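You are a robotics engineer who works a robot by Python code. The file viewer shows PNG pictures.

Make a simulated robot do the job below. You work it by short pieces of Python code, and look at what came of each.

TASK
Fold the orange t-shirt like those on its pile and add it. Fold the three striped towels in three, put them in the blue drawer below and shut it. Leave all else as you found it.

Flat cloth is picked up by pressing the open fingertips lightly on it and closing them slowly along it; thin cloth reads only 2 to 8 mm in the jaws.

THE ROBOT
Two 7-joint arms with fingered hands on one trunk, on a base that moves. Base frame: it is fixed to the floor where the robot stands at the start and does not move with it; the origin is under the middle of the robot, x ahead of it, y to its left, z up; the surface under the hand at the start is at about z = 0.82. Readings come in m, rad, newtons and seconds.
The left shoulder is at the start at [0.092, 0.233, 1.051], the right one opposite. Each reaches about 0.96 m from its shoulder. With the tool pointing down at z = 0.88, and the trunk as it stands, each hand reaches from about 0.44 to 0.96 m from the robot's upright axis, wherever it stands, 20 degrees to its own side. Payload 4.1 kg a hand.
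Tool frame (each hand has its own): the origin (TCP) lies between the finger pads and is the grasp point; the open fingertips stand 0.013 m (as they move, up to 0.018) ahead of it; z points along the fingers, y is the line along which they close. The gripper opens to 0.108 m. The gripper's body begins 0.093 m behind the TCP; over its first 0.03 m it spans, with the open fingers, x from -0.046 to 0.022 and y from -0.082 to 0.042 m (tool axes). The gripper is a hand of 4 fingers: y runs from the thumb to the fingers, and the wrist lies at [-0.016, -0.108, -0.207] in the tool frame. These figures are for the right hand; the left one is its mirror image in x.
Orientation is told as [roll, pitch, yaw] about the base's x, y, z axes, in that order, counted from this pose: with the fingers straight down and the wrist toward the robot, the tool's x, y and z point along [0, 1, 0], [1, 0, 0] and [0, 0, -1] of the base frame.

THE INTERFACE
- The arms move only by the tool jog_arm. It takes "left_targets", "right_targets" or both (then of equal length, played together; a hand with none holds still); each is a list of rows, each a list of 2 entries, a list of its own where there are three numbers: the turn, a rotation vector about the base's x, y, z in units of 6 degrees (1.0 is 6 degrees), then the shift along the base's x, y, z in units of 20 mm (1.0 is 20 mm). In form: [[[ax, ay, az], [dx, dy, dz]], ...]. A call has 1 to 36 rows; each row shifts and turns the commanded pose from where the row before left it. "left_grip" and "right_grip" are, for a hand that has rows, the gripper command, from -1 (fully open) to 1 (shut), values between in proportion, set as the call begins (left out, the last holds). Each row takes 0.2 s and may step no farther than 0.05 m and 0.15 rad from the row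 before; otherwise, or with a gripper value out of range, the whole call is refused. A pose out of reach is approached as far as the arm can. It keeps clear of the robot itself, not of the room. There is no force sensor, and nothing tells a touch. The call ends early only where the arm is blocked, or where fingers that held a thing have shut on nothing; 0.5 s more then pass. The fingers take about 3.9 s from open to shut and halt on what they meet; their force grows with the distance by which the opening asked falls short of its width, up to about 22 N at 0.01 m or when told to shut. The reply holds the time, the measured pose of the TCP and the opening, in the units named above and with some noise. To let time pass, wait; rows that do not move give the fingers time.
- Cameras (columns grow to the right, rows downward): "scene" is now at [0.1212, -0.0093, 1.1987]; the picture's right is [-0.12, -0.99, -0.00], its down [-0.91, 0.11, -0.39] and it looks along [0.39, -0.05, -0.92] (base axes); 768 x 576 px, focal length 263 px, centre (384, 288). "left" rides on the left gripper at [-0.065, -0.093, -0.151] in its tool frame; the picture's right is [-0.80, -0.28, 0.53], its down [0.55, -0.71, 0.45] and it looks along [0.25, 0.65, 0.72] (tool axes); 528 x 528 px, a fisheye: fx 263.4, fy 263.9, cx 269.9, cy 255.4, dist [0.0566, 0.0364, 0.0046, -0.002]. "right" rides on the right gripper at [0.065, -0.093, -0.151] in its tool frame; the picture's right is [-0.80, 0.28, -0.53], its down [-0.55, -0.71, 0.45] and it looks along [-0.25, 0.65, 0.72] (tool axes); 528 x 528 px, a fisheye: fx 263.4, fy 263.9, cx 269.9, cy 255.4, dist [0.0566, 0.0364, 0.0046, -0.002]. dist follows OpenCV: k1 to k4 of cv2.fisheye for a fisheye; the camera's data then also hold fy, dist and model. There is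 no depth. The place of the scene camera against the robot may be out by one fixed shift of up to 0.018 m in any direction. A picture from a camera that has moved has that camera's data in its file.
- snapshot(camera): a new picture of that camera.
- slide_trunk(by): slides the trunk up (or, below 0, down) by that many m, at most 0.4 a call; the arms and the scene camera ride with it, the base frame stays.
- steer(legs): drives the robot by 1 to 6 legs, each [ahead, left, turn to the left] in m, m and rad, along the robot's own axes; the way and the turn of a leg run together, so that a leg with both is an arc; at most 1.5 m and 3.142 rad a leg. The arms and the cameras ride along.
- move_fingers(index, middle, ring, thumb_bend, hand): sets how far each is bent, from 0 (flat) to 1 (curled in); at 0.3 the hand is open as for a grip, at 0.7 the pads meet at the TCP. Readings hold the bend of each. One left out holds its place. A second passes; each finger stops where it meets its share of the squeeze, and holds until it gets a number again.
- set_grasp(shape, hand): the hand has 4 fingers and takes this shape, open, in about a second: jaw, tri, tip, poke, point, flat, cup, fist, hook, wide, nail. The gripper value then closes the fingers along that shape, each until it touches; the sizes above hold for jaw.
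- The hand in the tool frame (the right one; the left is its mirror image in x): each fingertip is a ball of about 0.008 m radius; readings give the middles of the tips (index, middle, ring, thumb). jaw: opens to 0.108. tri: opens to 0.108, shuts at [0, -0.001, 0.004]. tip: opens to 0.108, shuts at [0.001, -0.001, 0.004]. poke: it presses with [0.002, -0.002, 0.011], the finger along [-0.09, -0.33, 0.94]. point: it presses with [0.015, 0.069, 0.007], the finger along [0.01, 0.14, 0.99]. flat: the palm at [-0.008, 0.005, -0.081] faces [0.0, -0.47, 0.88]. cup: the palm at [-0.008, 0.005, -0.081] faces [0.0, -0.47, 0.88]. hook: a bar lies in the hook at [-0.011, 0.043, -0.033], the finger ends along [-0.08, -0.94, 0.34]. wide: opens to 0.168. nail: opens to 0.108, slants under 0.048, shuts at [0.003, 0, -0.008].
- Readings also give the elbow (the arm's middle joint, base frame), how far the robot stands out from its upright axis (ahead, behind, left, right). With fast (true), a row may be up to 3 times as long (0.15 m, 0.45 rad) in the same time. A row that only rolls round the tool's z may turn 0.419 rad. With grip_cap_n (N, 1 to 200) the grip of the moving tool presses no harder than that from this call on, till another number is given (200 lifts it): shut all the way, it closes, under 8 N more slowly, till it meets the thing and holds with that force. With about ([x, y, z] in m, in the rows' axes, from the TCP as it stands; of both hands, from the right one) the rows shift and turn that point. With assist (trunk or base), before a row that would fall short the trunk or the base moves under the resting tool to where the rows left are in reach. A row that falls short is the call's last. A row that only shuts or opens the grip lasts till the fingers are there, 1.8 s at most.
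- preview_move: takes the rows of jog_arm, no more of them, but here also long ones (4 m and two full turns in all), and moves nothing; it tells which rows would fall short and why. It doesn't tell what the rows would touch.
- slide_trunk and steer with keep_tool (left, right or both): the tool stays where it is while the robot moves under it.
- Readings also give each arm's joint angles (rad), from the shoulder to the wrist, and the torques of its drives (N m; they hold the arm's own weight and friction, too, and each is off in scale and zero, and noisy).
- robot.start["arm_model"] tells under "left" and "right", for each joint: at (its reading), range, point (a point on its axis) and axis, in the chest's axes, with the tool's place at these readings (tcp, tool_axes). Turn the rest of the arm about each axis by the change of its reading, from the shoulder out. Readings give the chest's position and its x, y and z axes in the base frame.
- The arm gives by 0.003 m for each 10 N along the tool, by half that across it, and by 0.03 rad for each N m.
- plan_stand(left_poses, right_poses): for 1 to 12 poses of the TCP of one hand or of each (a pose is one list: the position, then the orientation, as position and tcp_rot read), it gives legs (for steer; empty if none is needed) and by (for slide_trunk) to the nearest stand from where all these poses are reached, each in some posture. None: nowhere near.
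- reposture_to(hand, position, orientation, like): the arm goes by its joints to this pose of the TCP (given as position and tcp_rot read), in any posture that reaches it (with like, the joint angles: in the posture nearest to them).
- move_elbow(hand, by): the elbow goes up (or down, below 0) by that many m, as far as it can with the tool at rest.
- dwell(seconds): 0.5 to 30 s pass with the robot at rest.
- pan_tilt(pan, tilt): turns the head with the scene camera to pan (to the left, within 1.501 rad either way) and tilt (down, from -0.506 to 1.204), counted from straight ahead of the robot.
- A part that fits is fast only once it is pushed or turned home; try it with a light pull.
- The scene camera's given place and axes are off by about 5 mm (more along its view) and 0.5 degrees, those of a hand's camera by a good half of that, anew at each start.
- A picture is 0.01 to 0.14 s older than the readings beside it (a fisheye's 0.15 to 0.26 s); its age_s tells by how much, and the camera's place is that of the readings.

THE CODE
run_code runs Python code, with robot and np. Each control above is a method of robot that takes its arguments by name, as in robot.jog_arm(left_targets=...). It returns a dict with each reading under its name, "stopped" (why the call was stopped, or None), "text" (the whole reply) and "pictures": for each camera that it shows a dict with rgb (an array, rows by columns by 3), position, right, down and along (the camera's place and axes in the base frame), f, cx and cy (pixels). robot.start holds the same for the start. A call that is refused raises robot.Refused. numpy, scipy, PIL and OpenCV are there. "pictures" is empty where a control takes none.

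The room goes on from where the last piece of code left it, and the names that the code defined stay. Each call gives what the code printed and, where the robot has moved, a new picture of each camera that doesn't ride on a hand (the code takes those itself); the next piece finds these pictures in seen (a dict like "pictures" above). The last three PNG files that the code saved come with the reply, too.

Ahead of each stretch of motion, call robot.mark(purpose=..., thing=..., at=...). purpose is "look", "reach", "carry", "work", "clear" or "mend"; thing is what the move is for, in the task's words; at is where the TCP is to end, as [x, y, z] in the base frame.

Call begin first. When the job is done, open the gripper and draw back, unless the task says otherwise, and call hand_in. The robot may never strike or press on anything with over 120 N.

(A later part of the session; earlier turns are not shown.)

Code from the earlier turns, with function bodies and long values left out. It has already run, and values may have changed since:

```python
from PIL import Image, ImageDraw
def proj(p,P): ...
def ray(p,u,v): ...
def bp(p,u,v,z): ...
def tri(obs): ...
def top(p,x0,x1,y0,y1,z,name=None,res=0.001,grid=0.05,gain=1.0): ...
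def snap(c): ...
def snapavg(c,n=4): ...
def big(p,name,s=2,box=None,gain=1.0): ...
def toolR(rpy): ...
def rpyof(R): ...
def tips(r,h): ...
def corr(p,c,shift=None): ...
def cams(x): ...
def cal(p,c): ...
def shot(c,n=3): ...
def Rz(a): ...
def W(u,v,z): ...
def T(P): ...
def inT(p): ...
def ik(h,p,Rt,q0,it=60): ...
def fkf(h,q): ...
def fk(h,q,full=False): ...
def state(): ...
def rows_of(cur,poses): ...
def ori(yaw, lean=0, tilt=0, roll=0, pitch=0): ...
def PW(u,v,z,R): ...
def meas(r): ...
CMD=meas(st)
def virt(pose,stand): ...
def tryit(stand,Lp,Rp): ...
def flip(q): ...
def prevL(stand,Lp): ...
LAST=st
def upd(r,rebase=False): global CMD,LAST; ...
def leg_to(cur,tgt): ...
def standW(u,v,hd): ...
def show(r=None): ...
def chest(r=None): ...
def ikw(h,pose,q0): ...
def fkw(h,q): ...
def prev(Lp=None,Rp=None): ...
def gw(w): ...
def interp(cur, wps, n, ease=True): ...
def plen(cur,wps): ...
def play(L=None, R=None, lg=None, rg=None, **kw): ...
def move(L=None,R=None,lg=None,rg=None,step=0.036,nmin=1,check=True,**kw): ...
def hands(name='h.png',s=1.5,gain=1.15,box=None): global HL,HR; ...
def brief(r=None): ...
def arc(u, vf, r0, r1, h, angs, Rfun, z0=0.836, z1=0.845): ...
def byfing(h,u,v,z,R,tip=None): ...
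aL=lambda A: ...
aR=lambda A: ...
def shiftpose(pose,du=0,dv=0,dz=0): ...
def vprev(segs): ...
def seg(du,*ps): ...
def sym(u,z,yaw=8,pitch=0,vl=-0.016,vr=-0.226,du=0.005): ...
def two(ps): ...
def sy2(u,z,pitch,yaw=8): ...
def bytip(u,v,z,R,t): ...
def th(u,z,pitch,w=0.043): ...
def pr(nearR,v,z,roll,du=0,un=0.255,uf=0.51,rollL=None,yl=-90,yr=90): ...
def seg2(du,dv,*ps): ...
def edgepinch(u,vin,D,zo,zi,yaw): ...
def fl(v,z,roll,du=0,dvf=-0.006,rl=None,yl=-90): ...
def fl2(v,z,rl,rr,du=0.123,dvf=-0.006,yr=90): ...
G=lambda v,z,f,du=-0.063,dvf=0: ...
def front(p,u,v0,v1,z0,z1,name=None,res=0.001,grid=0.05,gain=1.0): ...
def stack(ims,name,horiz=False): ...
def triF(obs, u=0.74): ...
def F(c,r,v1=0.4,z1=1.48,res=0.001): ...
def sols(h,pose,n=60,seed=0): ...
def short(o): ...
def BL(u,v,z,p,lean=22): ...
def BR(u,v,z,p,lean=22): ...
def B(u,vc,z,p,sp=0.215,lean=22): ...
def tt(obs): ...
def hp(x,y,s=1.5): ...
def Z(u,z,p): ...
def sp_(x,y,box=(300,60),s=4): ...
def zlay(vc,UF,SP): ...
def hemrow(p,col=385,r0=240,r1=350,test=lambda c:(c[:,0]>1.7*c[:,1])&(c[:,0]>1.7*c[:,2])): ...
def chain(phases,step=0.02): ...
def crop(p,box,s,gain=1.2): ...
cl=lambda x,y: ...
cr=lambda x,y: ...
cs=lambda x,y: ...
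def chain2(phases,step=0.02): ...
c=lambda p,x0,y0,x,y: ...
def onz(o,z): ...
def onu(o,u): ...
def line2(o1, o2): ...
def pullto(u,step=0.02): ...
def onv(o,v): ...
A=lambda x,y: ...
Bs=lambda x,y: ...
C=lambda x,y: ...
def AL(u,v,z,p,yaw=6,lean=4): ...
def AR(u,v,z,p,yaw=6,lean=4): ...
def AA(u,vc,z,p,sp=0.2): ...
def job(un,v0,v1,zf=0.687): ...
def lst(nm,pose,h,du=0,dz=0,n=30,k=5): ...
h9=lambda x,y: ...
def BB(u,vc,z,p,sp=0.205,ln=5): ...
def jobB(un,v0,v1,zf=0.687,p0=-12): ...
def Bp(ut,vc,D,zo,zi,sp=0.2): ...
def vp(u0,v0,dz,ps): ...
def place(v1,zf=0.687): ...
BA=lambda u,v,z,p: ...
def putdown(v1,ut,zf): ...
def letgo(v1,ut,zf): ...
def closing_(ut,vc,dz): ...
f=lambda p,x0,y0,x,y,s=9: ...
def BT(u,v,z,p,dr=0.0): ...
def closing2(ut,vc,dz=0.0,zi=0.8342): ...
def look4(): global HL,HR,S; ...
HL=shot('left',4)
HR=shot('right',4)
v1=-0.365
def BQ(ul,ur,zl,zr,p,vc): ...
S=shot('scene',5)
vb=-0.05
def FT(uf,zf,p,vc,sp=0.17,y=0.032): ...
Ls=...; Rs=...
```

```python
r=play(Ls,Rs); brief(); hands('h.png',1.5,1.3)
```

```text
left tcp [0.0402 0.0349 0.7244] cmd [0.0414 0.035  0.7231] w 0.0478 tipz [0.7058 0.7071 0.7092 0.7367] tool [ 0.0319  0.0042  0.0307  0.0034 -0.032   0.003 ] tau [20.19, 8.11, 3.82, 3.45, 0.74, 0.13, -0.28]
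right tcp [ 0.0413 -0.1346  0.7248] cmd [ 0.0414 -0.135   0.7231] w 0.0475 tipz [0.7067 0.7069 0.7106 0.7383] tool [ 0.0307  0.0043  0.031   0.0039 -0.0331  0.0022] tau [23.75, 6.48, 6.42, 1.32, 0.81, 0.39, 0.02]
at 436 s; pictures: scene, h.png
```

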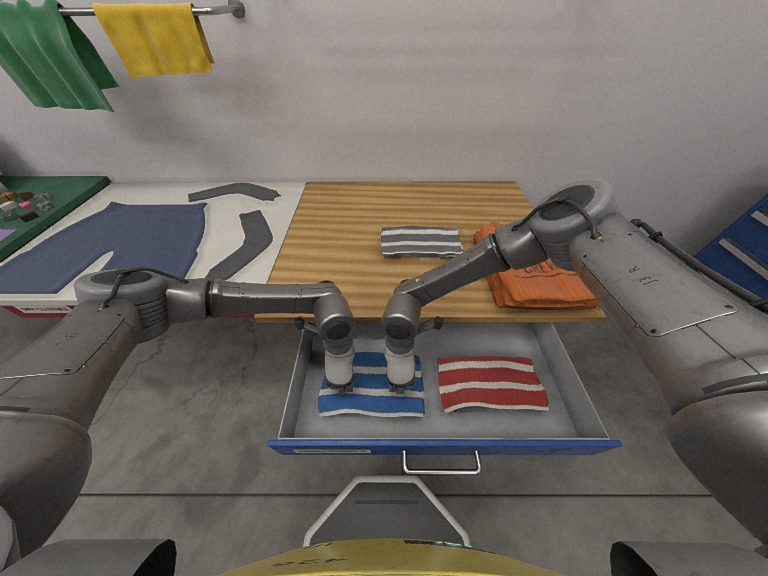

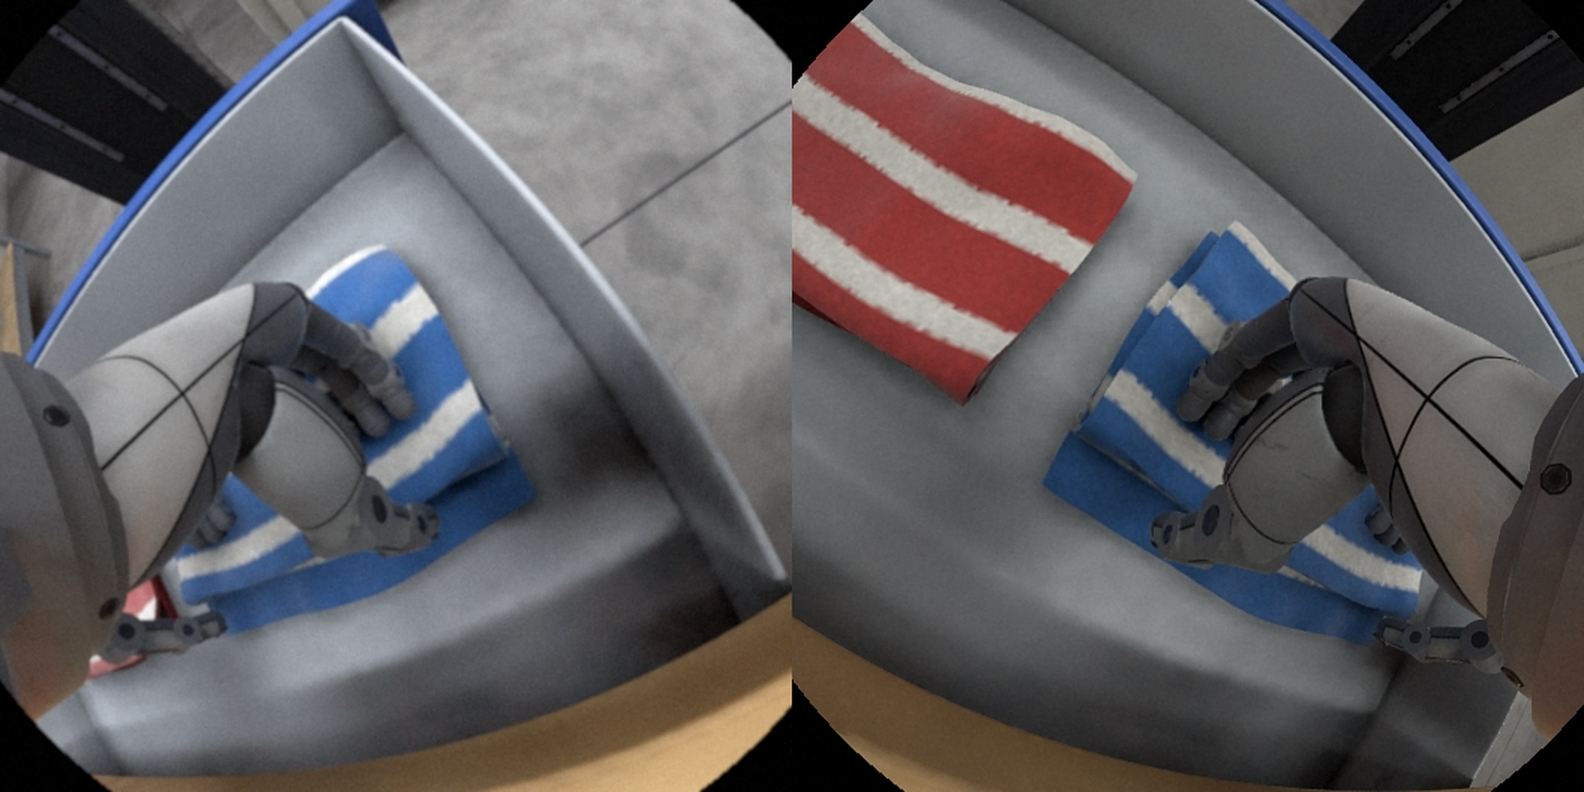

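```python
robot.mark(purpose='work',thing='blue striped towel',at=list(FT(0.043,0.705,-28,vb)[0][0]))
HL0,HR0=HL,HR
Ls,Rs=two([FT(u,0.7052,-28,vb) for u in (0.018,0.022,0.026,0.030)])
r=play(Ls,Rs); brief(); hands('h.png',1.5,1.3)
def cmp(name='a.png'):
    stack([stack([top(inT(a),-0.12,0.12,-0.0,0.13,0.70,res=0.0005,gain=1.3) for a in (HL0,HL)],'x.png',True) or Image.open('x.png').copy(),
           stack([top(inT(a),-0.12,0.12,-0.23,-0.10,0.70,res=0.0005,gain=1.7) for a in (HR0,HR)],'x.png',True) or Image.open('x.png').copy()],name,True)
cmp()
```

```text
left tcp [0.0549 0.0346 0.7248] cmd [0.0564 0.035  0.7238] w 0.0478 tipz [0.7059 0.7059 0.7096 0.737 ] tool [ 0.0321  0.0045  0.0319  0.0046 -0.032   0.003 ] tau [21.52, 7.36, 4.48, 2.93, 0.6, 0.0, -0.24]
right tcp [ 0.0556 -0.1349  0.7248] cmd [ 0.0564 -0.135   0.7238] w 0.0482 tipz [0.7069 0.7064 0.7106 0.7382] tool [ 0.0318  0.0036  0.0322  0.0039 -0.0331  0.0022] tau [23.94, 6.12, 6.61, 1.19, 0.46, 0.17, 0.01]
at 437 s; pictures: scene, h.png, x.png, a.png
```

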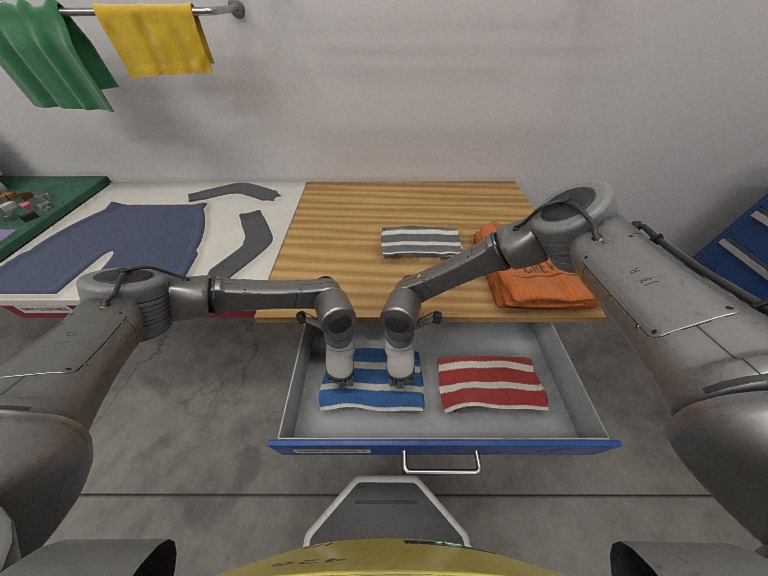

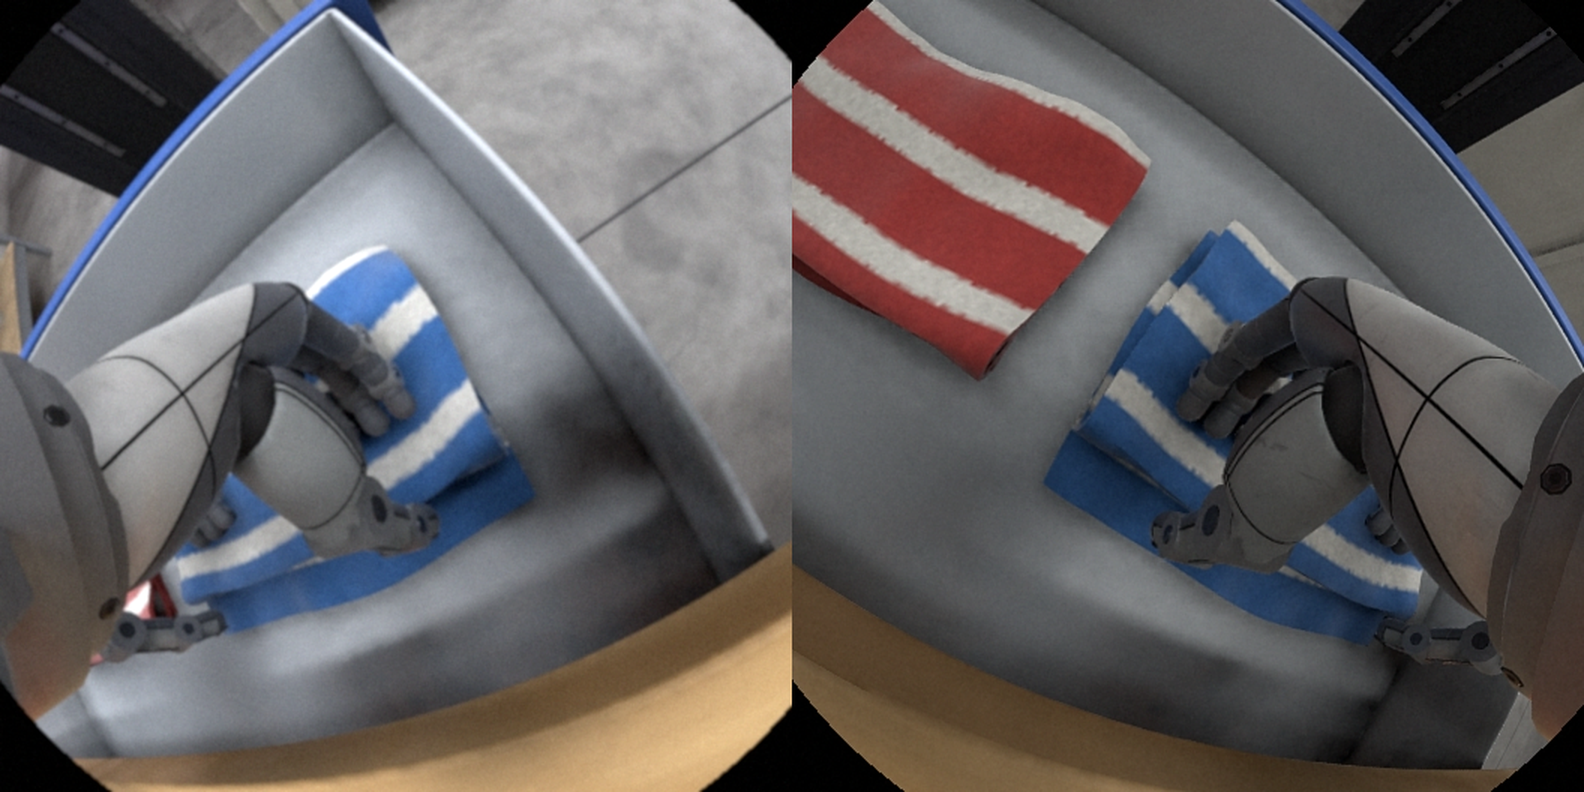

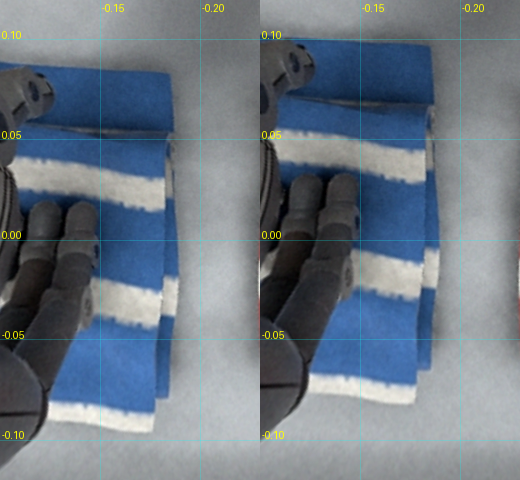

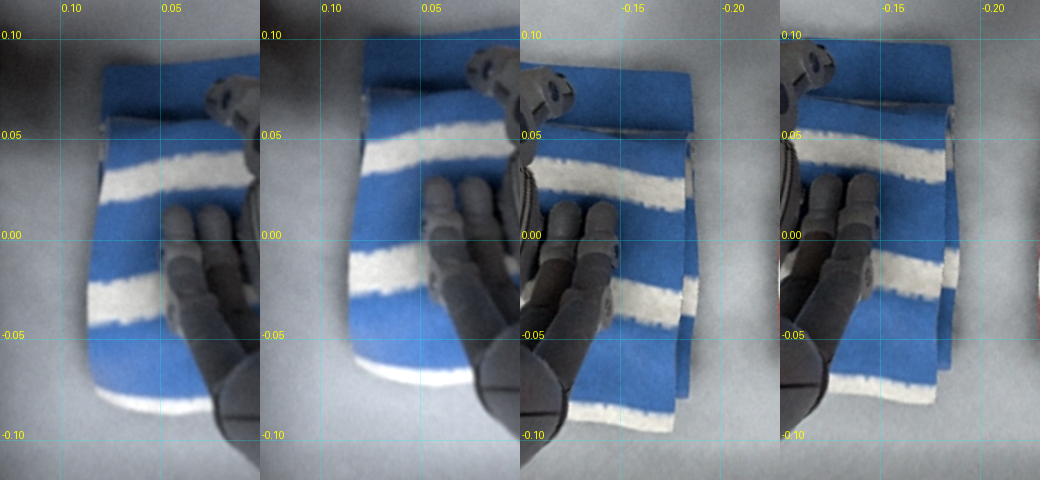

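```python
def Bp2(ul,ur,vc,D,zo,zi): return (Bp(ul,vc,D,zo,zi)[0],Bp(ur,vc,D,zo,zi)[1])
dz=-0.1305; ul,ur=-0.020,-0.029
robot.mark(purpose='mend',thing='blue striped towel',at=list(Bp2(ul,ur,vb,0.064,0.8278+dz,0.8345+dz)[0][0]))
Ls,Rs=chain2([[FT(0.028,0.722,-27,vb),FT(-0.02,0.738,-18,vb,0.185),Bp2(ul,ur,vb,0.064,0.8278+dz+0.03,0.8345+dz+0.03),Bp2(ul,ur,vb,0.064,0.8278+dz+0.02,0.8345+dz+0.02)]],0.025)
print(len(Ls),short(prev(Ls,Rs)))
r=play(Ls,Rs); brief(); hands('h.png',1.5,1.3)
stack([top(inT(HL),-0.15,0.12,-0.0,0.13,0.70,res=0.0004,gain=1.3),top(inT(HR),-0.15,0.12,-0.23,-0.10,0.70,res=0.0004,gain=1.7),top(inT(shot('scene',3)),-0.15,0.12,-0.23,0.13,0.70,res=0.0004,gain=1.3)],'a.png',True)
```

```text
7 every row is in reach
left tcp [-0.0527  0.0492  0.7253] cmd [-0.0522  0.05    0.7246] w 0.0478 tipz [0.717  0.7172 0.7218 0.7258] tool [ 0.0313  0.0049  0.0319  0.0046 -0.032   0.003 ] tau [19.37, 7.66, 4.11, 3.95, 0.97, 0.45, -0.25]
right tcp [-0.0613 -0.1506  0.7251] cmd [-0.0612 -0.15    0.7246] w 0.0475 tipz [0.7164 0.7167 0.7223 0.7253] tool [ 0.032   0.0053  0.0322  0.005  -0.0323  0.0033] tau [23.02, 5.52, 7.63, 3.19, 1.14, 0.58, -0.01]
at 440 s; pictures: scene, h.png, a.png
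```

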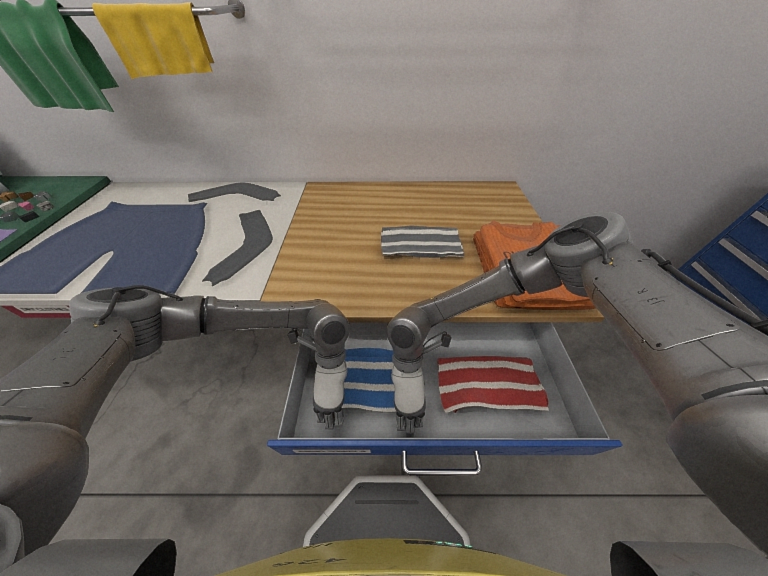

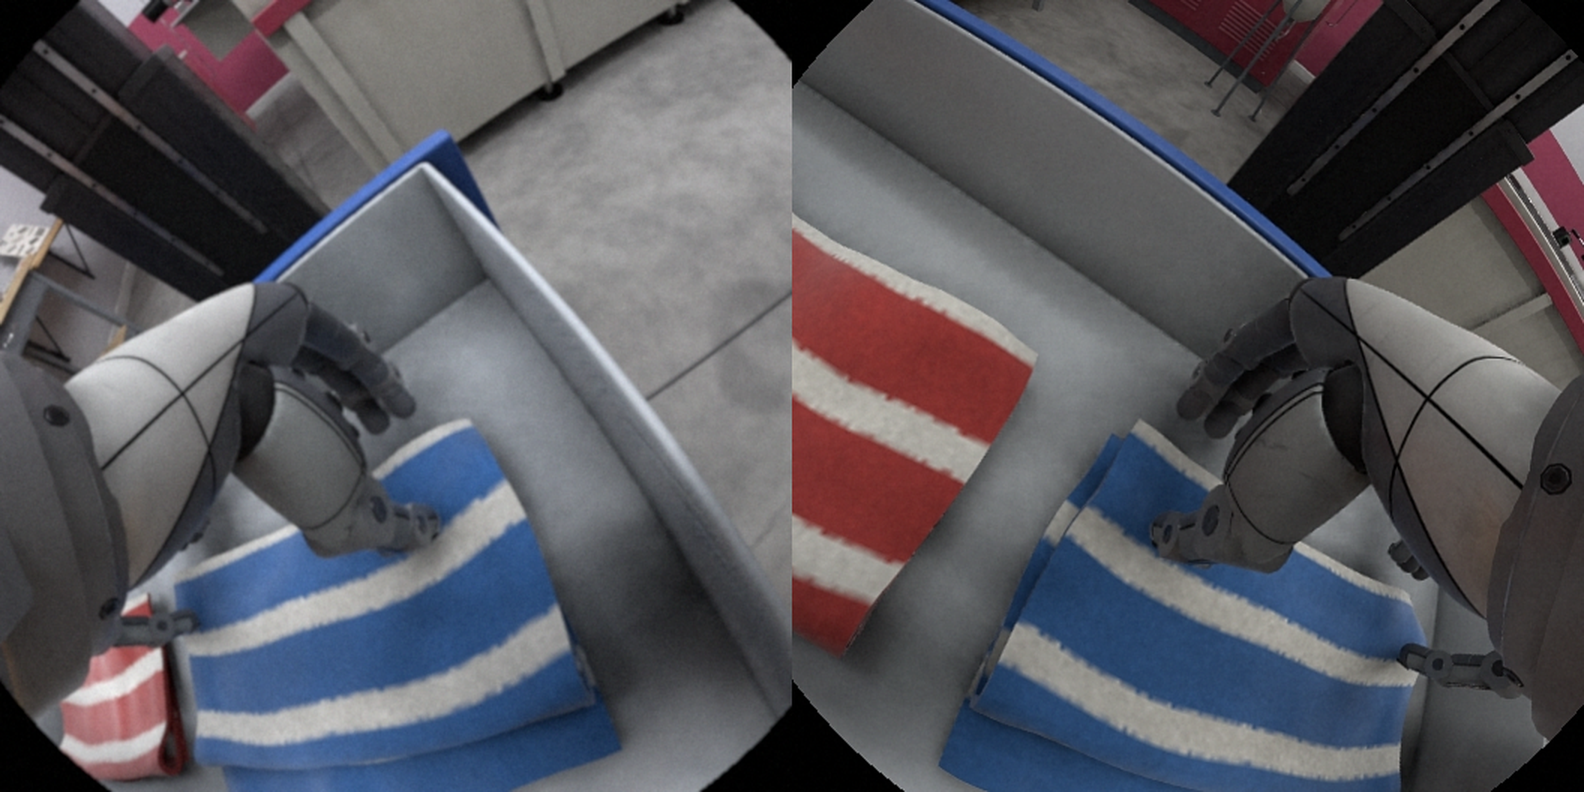

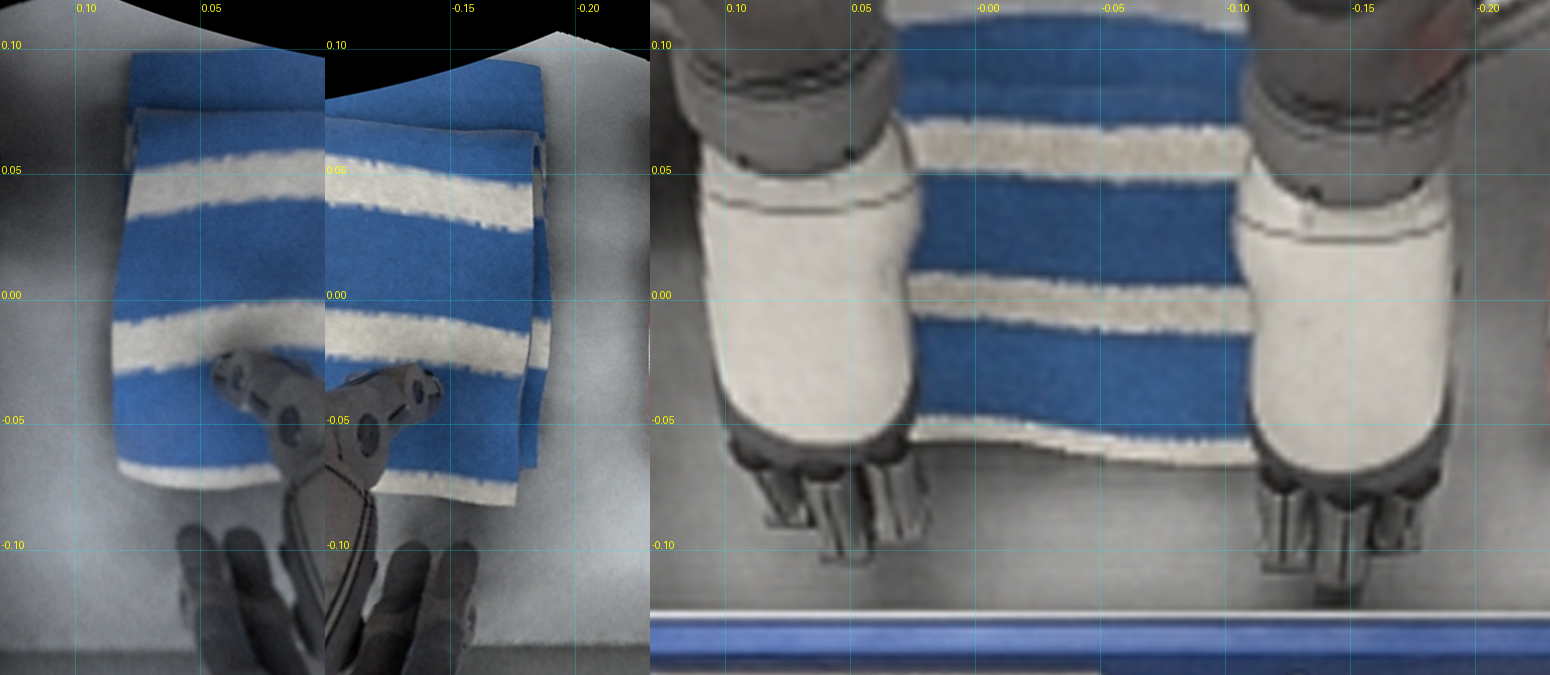

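```python
Ls,Rs=two([Bp2(ul,ur,vb,0.064,0.8278+dz+h,0.8345+dz+h) for h in (0.012,0.005,0.001,0.0)])
r=play(Ls,Rs); brief()
cl=closing2(ul,vb,dz); cr=closing2(ur,vb,dz)
r=play([p[0] for p in cl],[p[1] for p in cr],1,1); brief(); hands('h.png',1.5,1.3)
```

```text
left tcp [-0.053   0.0492  0.7062] cmd [-0.0522  0.05    0.7046] w 0.048 tipz [0.6978 0.6981 0.7026 0.7068] tool [ 0.0313  0.0049  0.0319  0.0046 -0.032   0.003 ] tau [18.99, 8.01, 3.27, 3.89, 0.84, 0.38, -0.17]
right tcp [-0.0614 -0.1509  0.7061] cmd [-0.0612 -0.15    0.7046] w 0.0478 tipz [0.6979 0.6976 0.7032 0.7069] tool [ 0.031   0.0048  0.0322  0.005  -0.0335  0.0029] tau [22.51, 5.68, 6.14, 3.46, 0.83, 0.52, 0.05]
left tcp [-0.0327  0.0492  0.7064] cmd [-0.0322  0.05    0.7042] w 0.0 tipz [0.7029 0.7    0.7059 0.7069] tool [-0.0001  0.0037  0.0028  0.0058 -0.0183  0.005 ] tau [18.78, 8.07, 2.72, 3.71, 0.69, 0.58, -0.18]
right tcp [-0.041  -0.1506  0.7057] cmd [-0.0412 -0.15    0.7042] w 0.0 tipz [0.7012 0.6997 0.7048 0.706 ] tool [ 0.0025  0.0039  0.0043  0.005  -0.015   0.0042] tau [22.04, 6.18, 5.98, 2.66, 0.75, 0.72, 0.01]
at 444 s; pictures: scene, h.png
```

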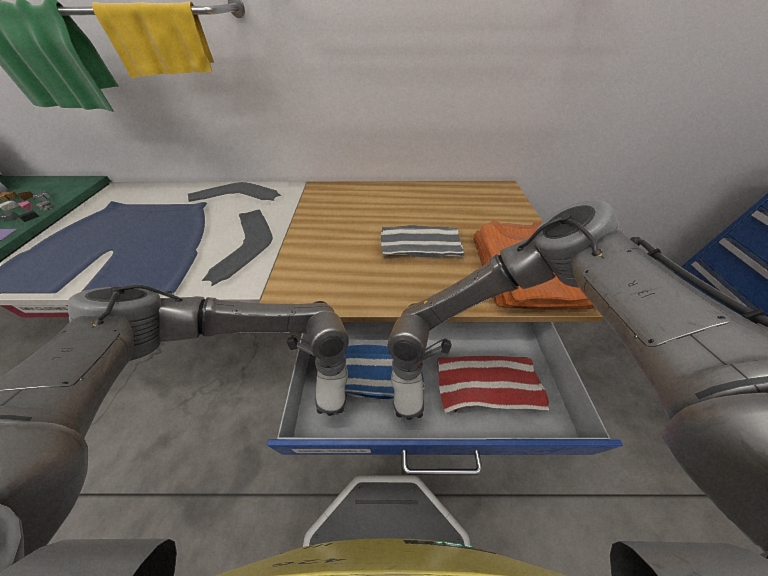

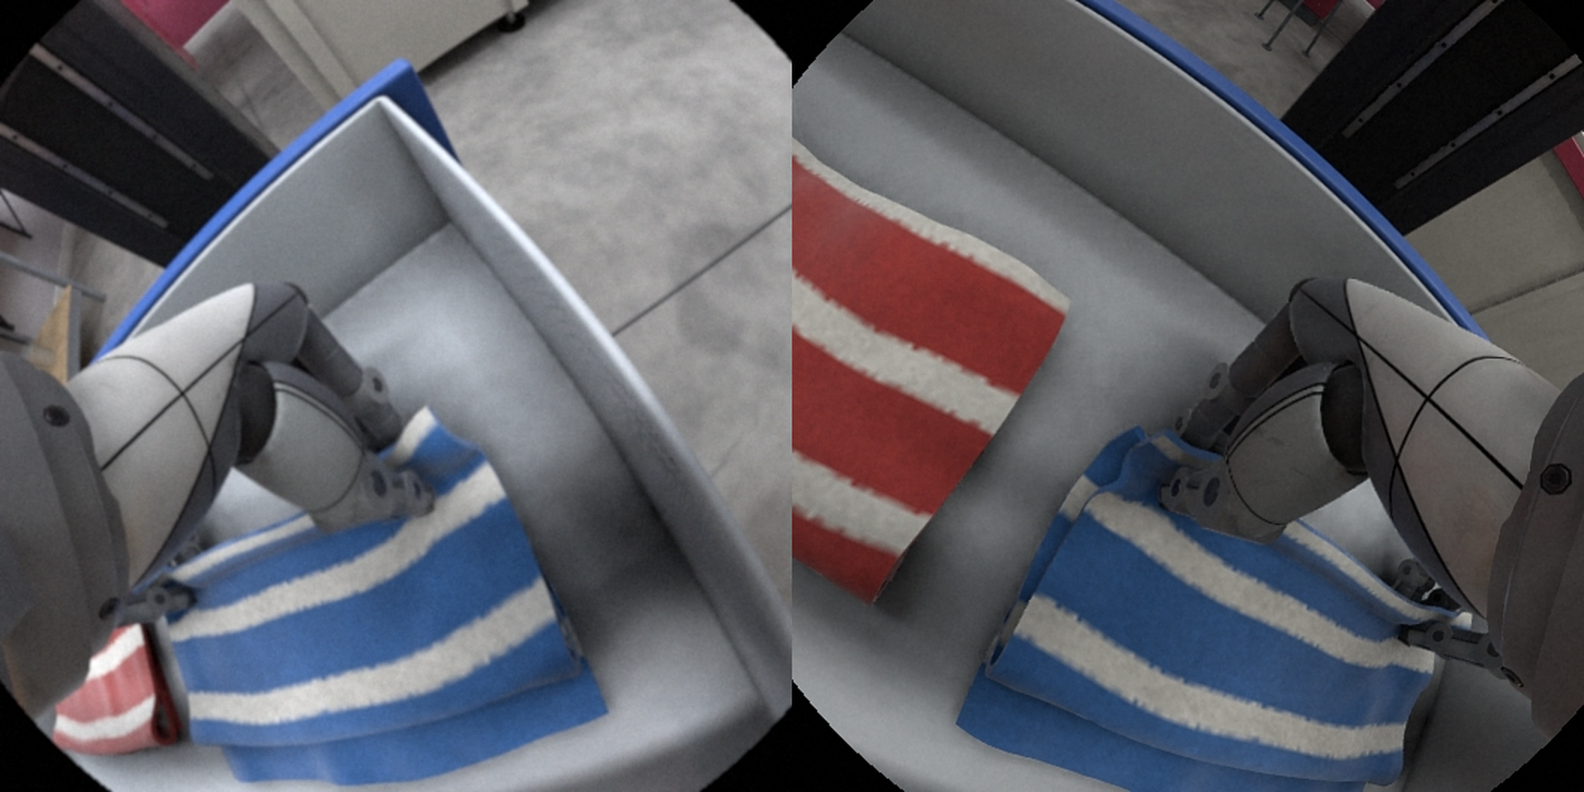

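```python
print(onz(hp(607,713),0.692),onz(hp(956,722),0.692),onz(hp(585,675),0.70),onz(hp(987,675),0.70))
Ls,Rs=chain2([[BQ(-0.037,-0.044,0.715,0.715,-14,vb),BQ(-0.042,-0.046,0.735,0.735,-24,vb),BQ(-0.036,-0.038,0.76,0.76,-32,vb)]],0.018)
print(len(Ls),short(prev(Ls,Rs)))
r=play(Ls,Rs); brief(); hands('h.png',1.5,1.3); S=shot('scene',3); crop(S,(290,320,450,440),7,1.4).save('a.png')
```

```text
[0.1134 0.0748 0.692 ] [ 0.1056 -0.1844  0.692 ] [0.0891 0.0759 0.7   ] [ 0.0766 -0.1835  0.7   ]
7 every row is in reach
left tcp [-0.0365  0.049   0.7612] cmd [-0.036  0.05   0.76 ] w 0.0 tipz [0.7574 0.7558 0.7606 0.7662] tool [ 0.0013  0.0037  0.0026  0.0048 -0.0157  0.0039] tau [18.99, 9.62, 2.99, 3.57, 0.92, 0.71, -0.16]
right tcp [-0.0374 -0.1499  0.7605] cmd [-0.038 -0.15   0.76 ] w 0.0 tipz [0.7568 0.7538 0.7594 0.7635] tool [ 0.0005  0.004   0.004   0.0054 -0.0131  0.0046] tau [21.92, 5.85, 5.0, 2.59, 1.06, 0.8, 0.07]
at 446 s; pictures: scene, h.png, a.png
```

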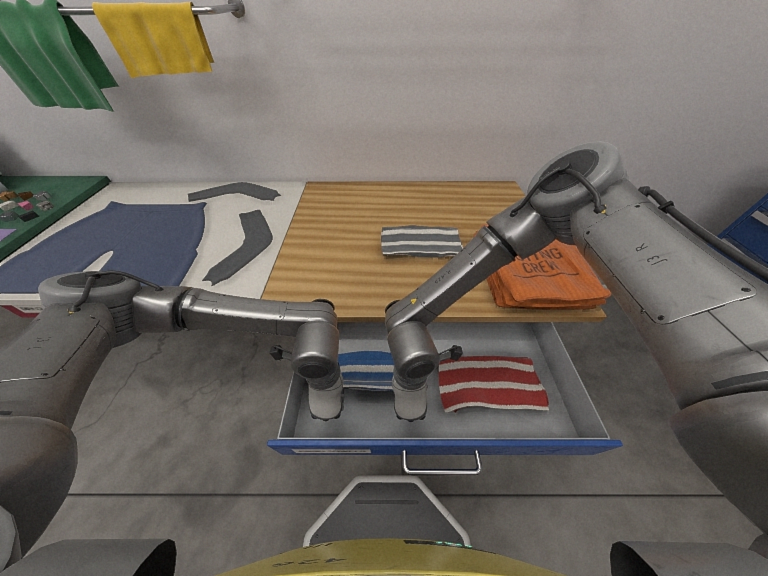

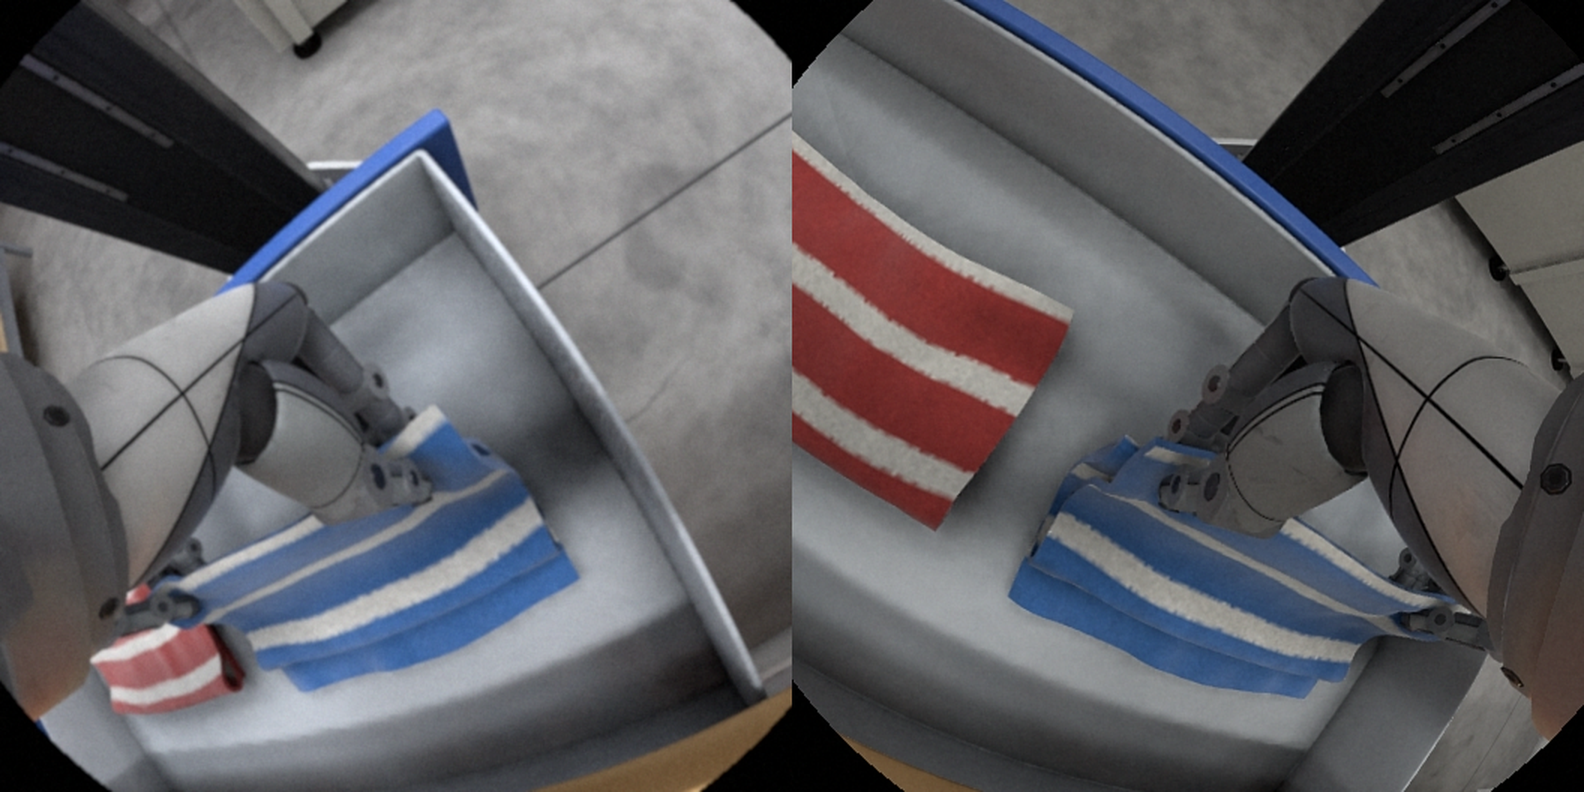

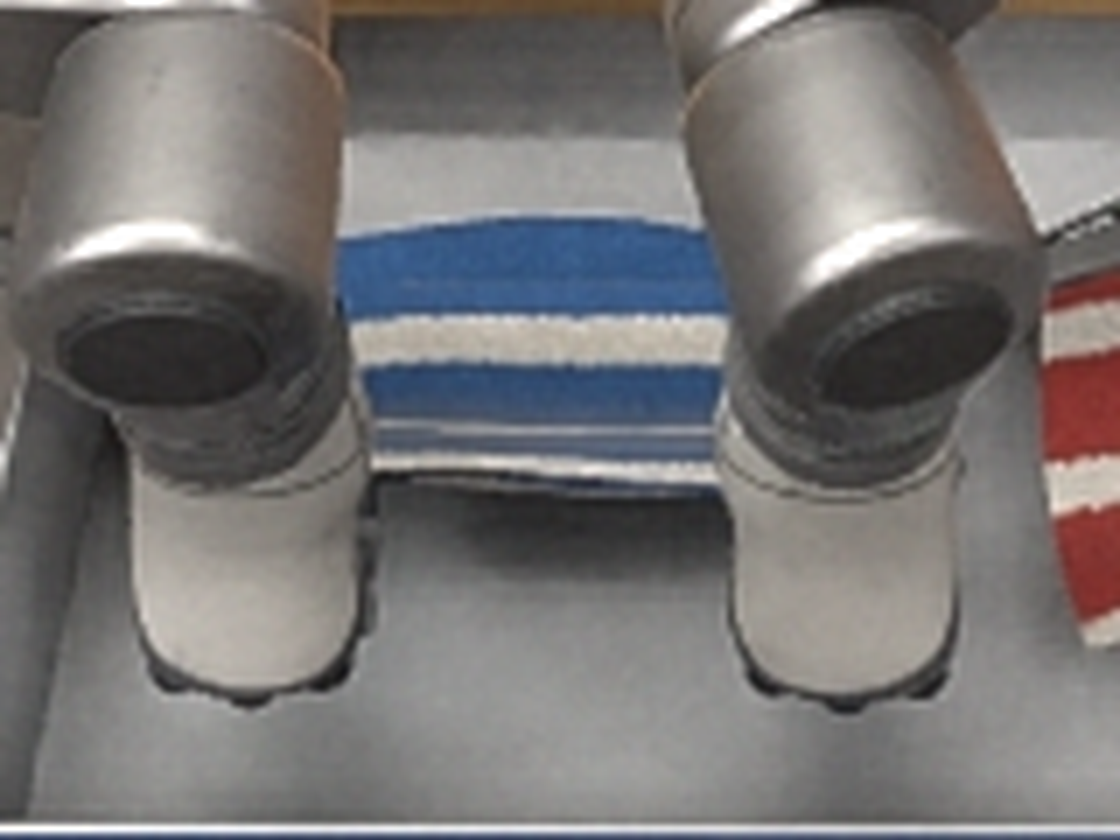

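```python
print(onz(hp(578,578),0.692),onz(hp(1008,597),0.692),onz(hp(562,548),0.70),onz(hp(1028,560),0.70))
Ls,Rs=chain2([[BQ(-0.012,-0.016,0.785,0.785,-39,vb),BQ(0.015,0.010,0.803,0.803,-44,vb),BQ(0.038,0.033,0.811,0.811,-47,vb),BQ(0.054,0.049,0.811,0.811,-48,vb)]],0.016)
print(len(Ls),short(prev(Ls,Rs)))
r=play(Ls,Rs); brief(); look4(); hands('h.png',1.5,1.3)
```

```text
[0.0864 0.0814 0.692 ] [ 0.0936 -0.1787  0.692 ] [0.0594 0.0836 0.7   ] [ 0.061  -0.1809  0.7   ]
8 every row is in reach
left tcp [0.054  0.0495 0.812 ] cmd [0.054 0.05  0.811] w 0.0 tipz [0.8086 0.8093 0.8111 0.821 ] tool [ 0.0013  0.0037  0.0004  0.0035 -0.0157  0.0039] tau [18.99, 10.51, 3.81, 3.05, 0.52, 0.85, -0.22]
right tcp [ 0.05   -0.1499  0.8113] cmd [ 0.049 -0.15   0.811] w 0.0 tipz [0.8083 0.8049 0.8097 0.8188] tool [ 0.0005  0.004   0.0031  0.0061 -0.0135  0.0037] tau [22.48, 6.88, 5.44, 1.55, 0.68, 0.98, 0.06]
at 449 s; pictures: scene, a.png, h.png
```

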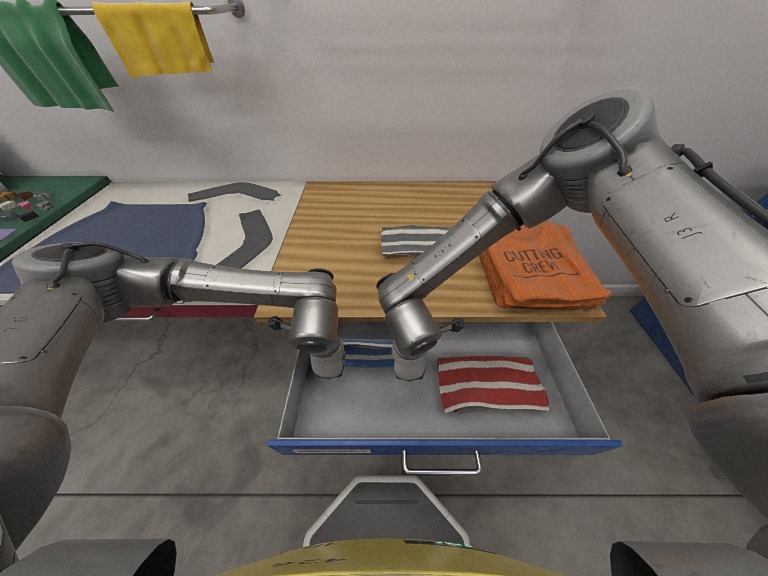

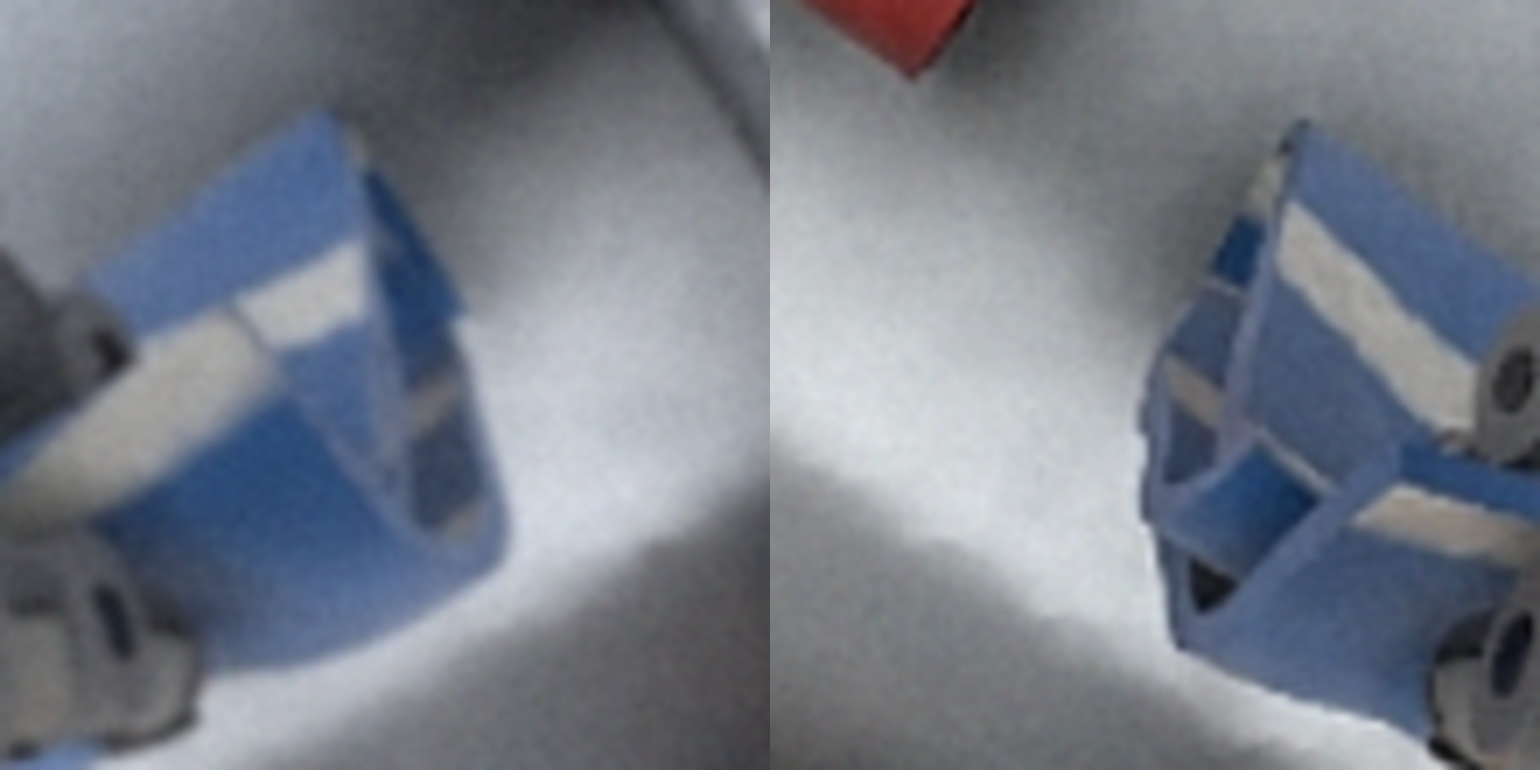

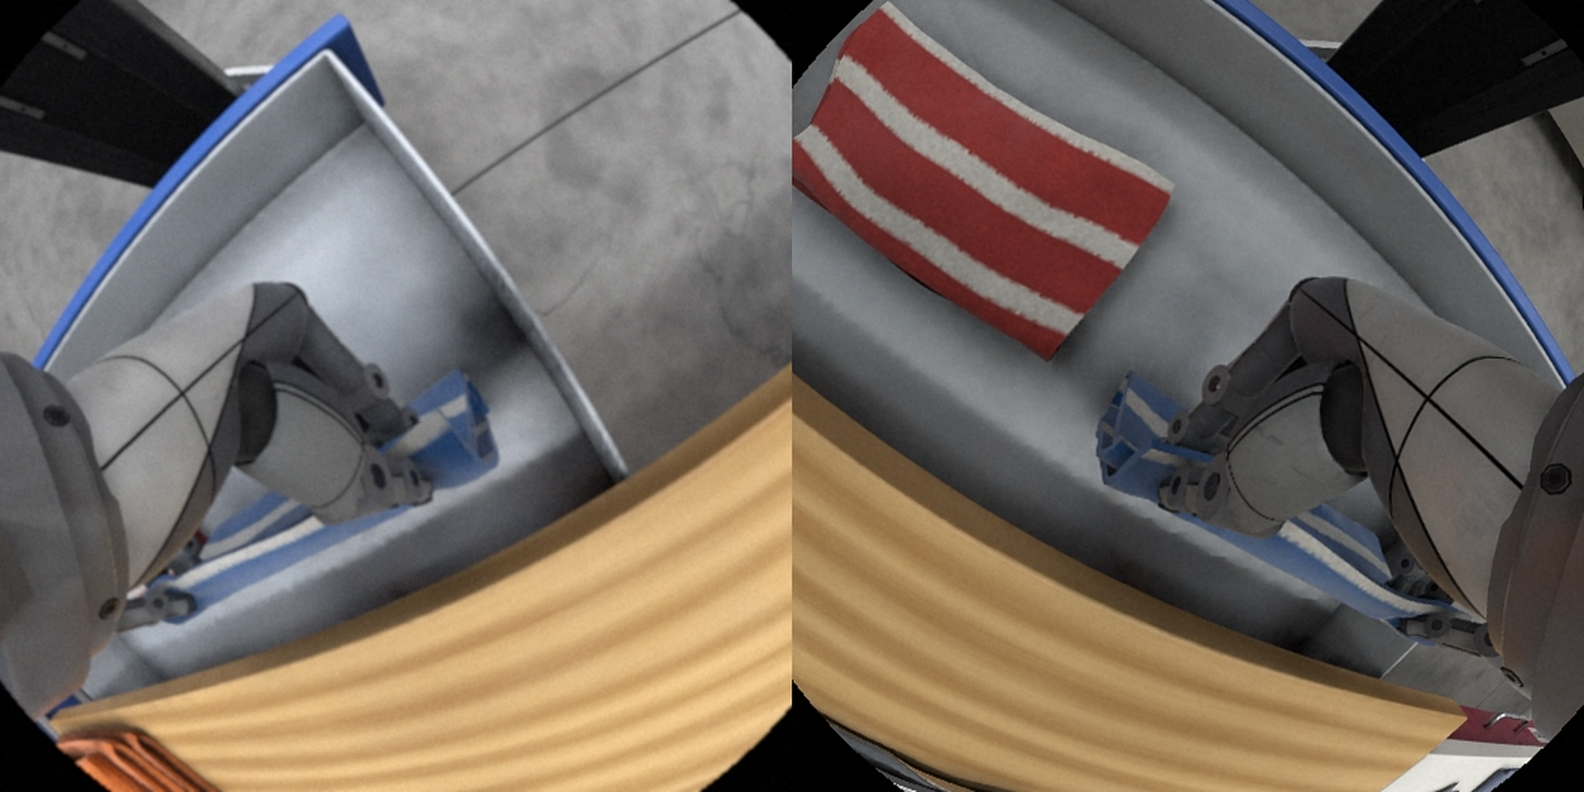

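```python
print('L end',onz(f(HL,260,230,467,315,7),0.692),'L fold',[onz(f(HL,260,230,390,240,7),z) for z in (0.70,0.715)],'knee',onz(f(HL,260,230,325,105,7),0.705))
print('R fold',[onz(f(HR,150,230,1215-770,283,7),z) for z in (0.70,0.715)],'knee',onz(f(HR,150,230,1305-770,120,7),0.705))
HL=shot('left',8);HR=shot('right',8)
stack([crop(HL,(295,240,345,315),13,1.9),crop(HR,(190,240,240,315),13,2.6)],'a.png',True)
```

```text
L end [0.089  0.0838 0.692 ] L fold [array([0.0695, 0.0814, 0.7   ]), array([0.066 , 0.0833, 0.715 ])] knee [0.0451 0.0858 0.705 ]
R fold [array([ 0.0742, -0.1818,  0.7   ]), array([ 0.07  , -0.1834,  0.715 ])] knee [ 0.0445 -0.1852  0.705 ]
at 449 s; pictures: a.png
```

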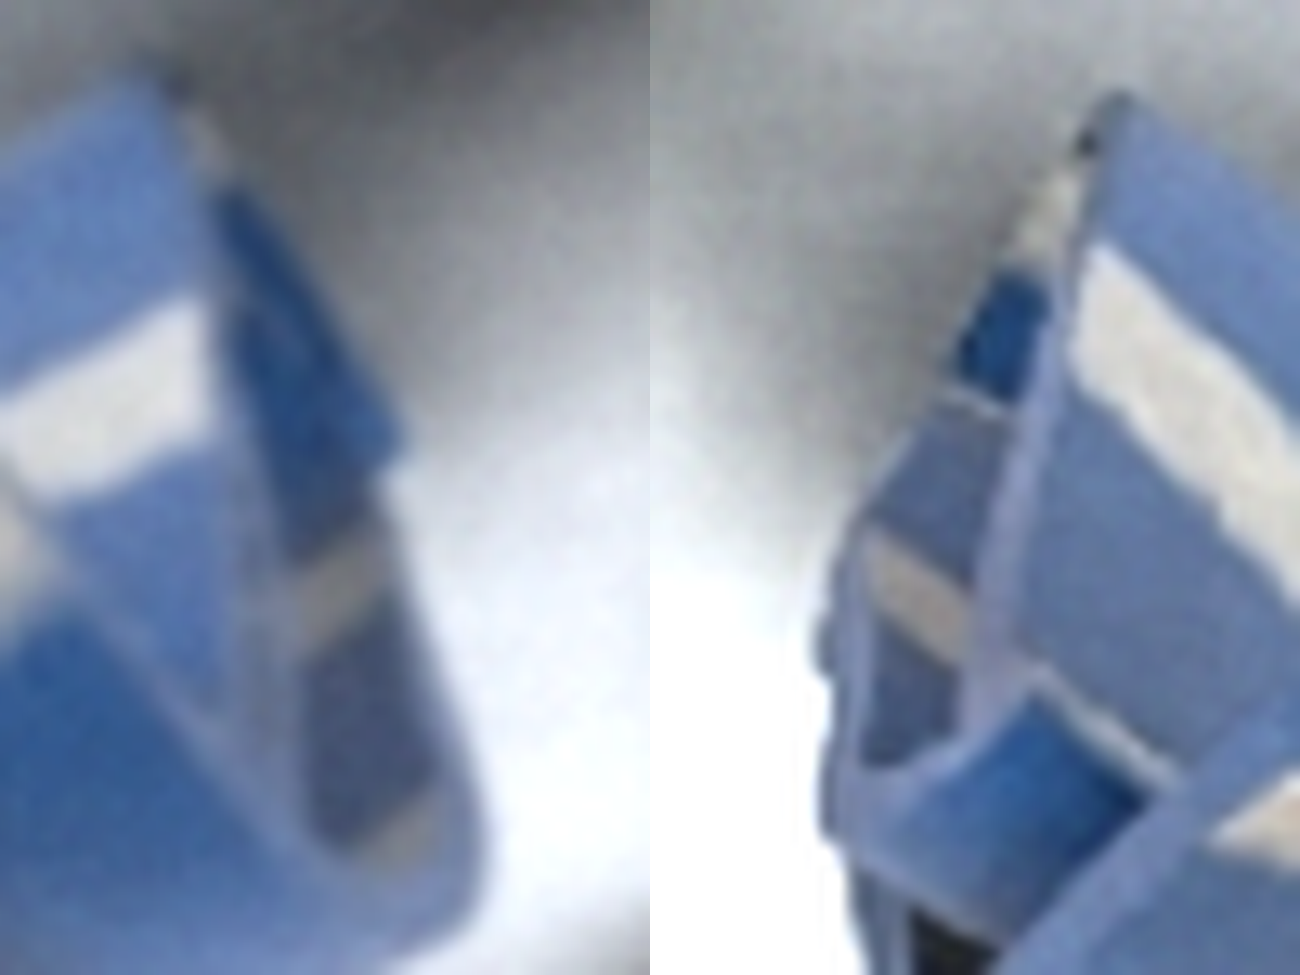

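```python
pts1=[(0.062,0.056,0.811,0.811,-48),(0.069,0.062,0.808,0.808,-48),(0.066,0.060,0.80,0.80,-46)]
pts2=[(0.05,0.048,0.791,0.791,-43),(0.025,0.025,0.773,0.773,-38),(0.0,0.002,0.747,0.747,-32),(-0.018,-0.016,0.726,0.726,-27),(-0.026,-0.024,0.718,0.718,-25)]
L1,R1=two([BQ(*p,vb) for p in pts1])
sv=dict(CMD); CMD['left'],CMD['right']=L1[-1],R1[-1]
L2,R2=chain2([[BQ(*p,vb) for p in pts2]],0.016); CMD.update(sv)
Ls,Rs=L1+L2,R1+R2
print(len(Ls),short(prev(Ls,Rs)))
r=play(Ls,Rs); brief(); hands('h.png',1.5,1.3)
```

```text
11 every row is in reach
left tcp [-0.0264  0.0493  0.7194] cmd [-0.026  0.05   0.718] w 0.0 tipz [0.715  0.7154 0.7187 0.7215] tool [ 0.002   0.004   0.0021  0.0034 -0.0141  0.0042] tau [18.2, 8.83, 3.21, 3.93, 0.92, 0.97, -0.17]
right tcp [-0.0237 -0.1499  0.7186] cmd [-0.024 -0.15   0.718] w 0.0 tipz [0.7148 0.7107 0.7175 0.7215] tool [ 0.0005  0.004   0.0043  0.0067 -0.0143  0.0035] tau [22.32, 6.76, 5.32, 2.49, 0.91, 0.99, 0.09]
at 451 s; pictures: scene, h.png
```

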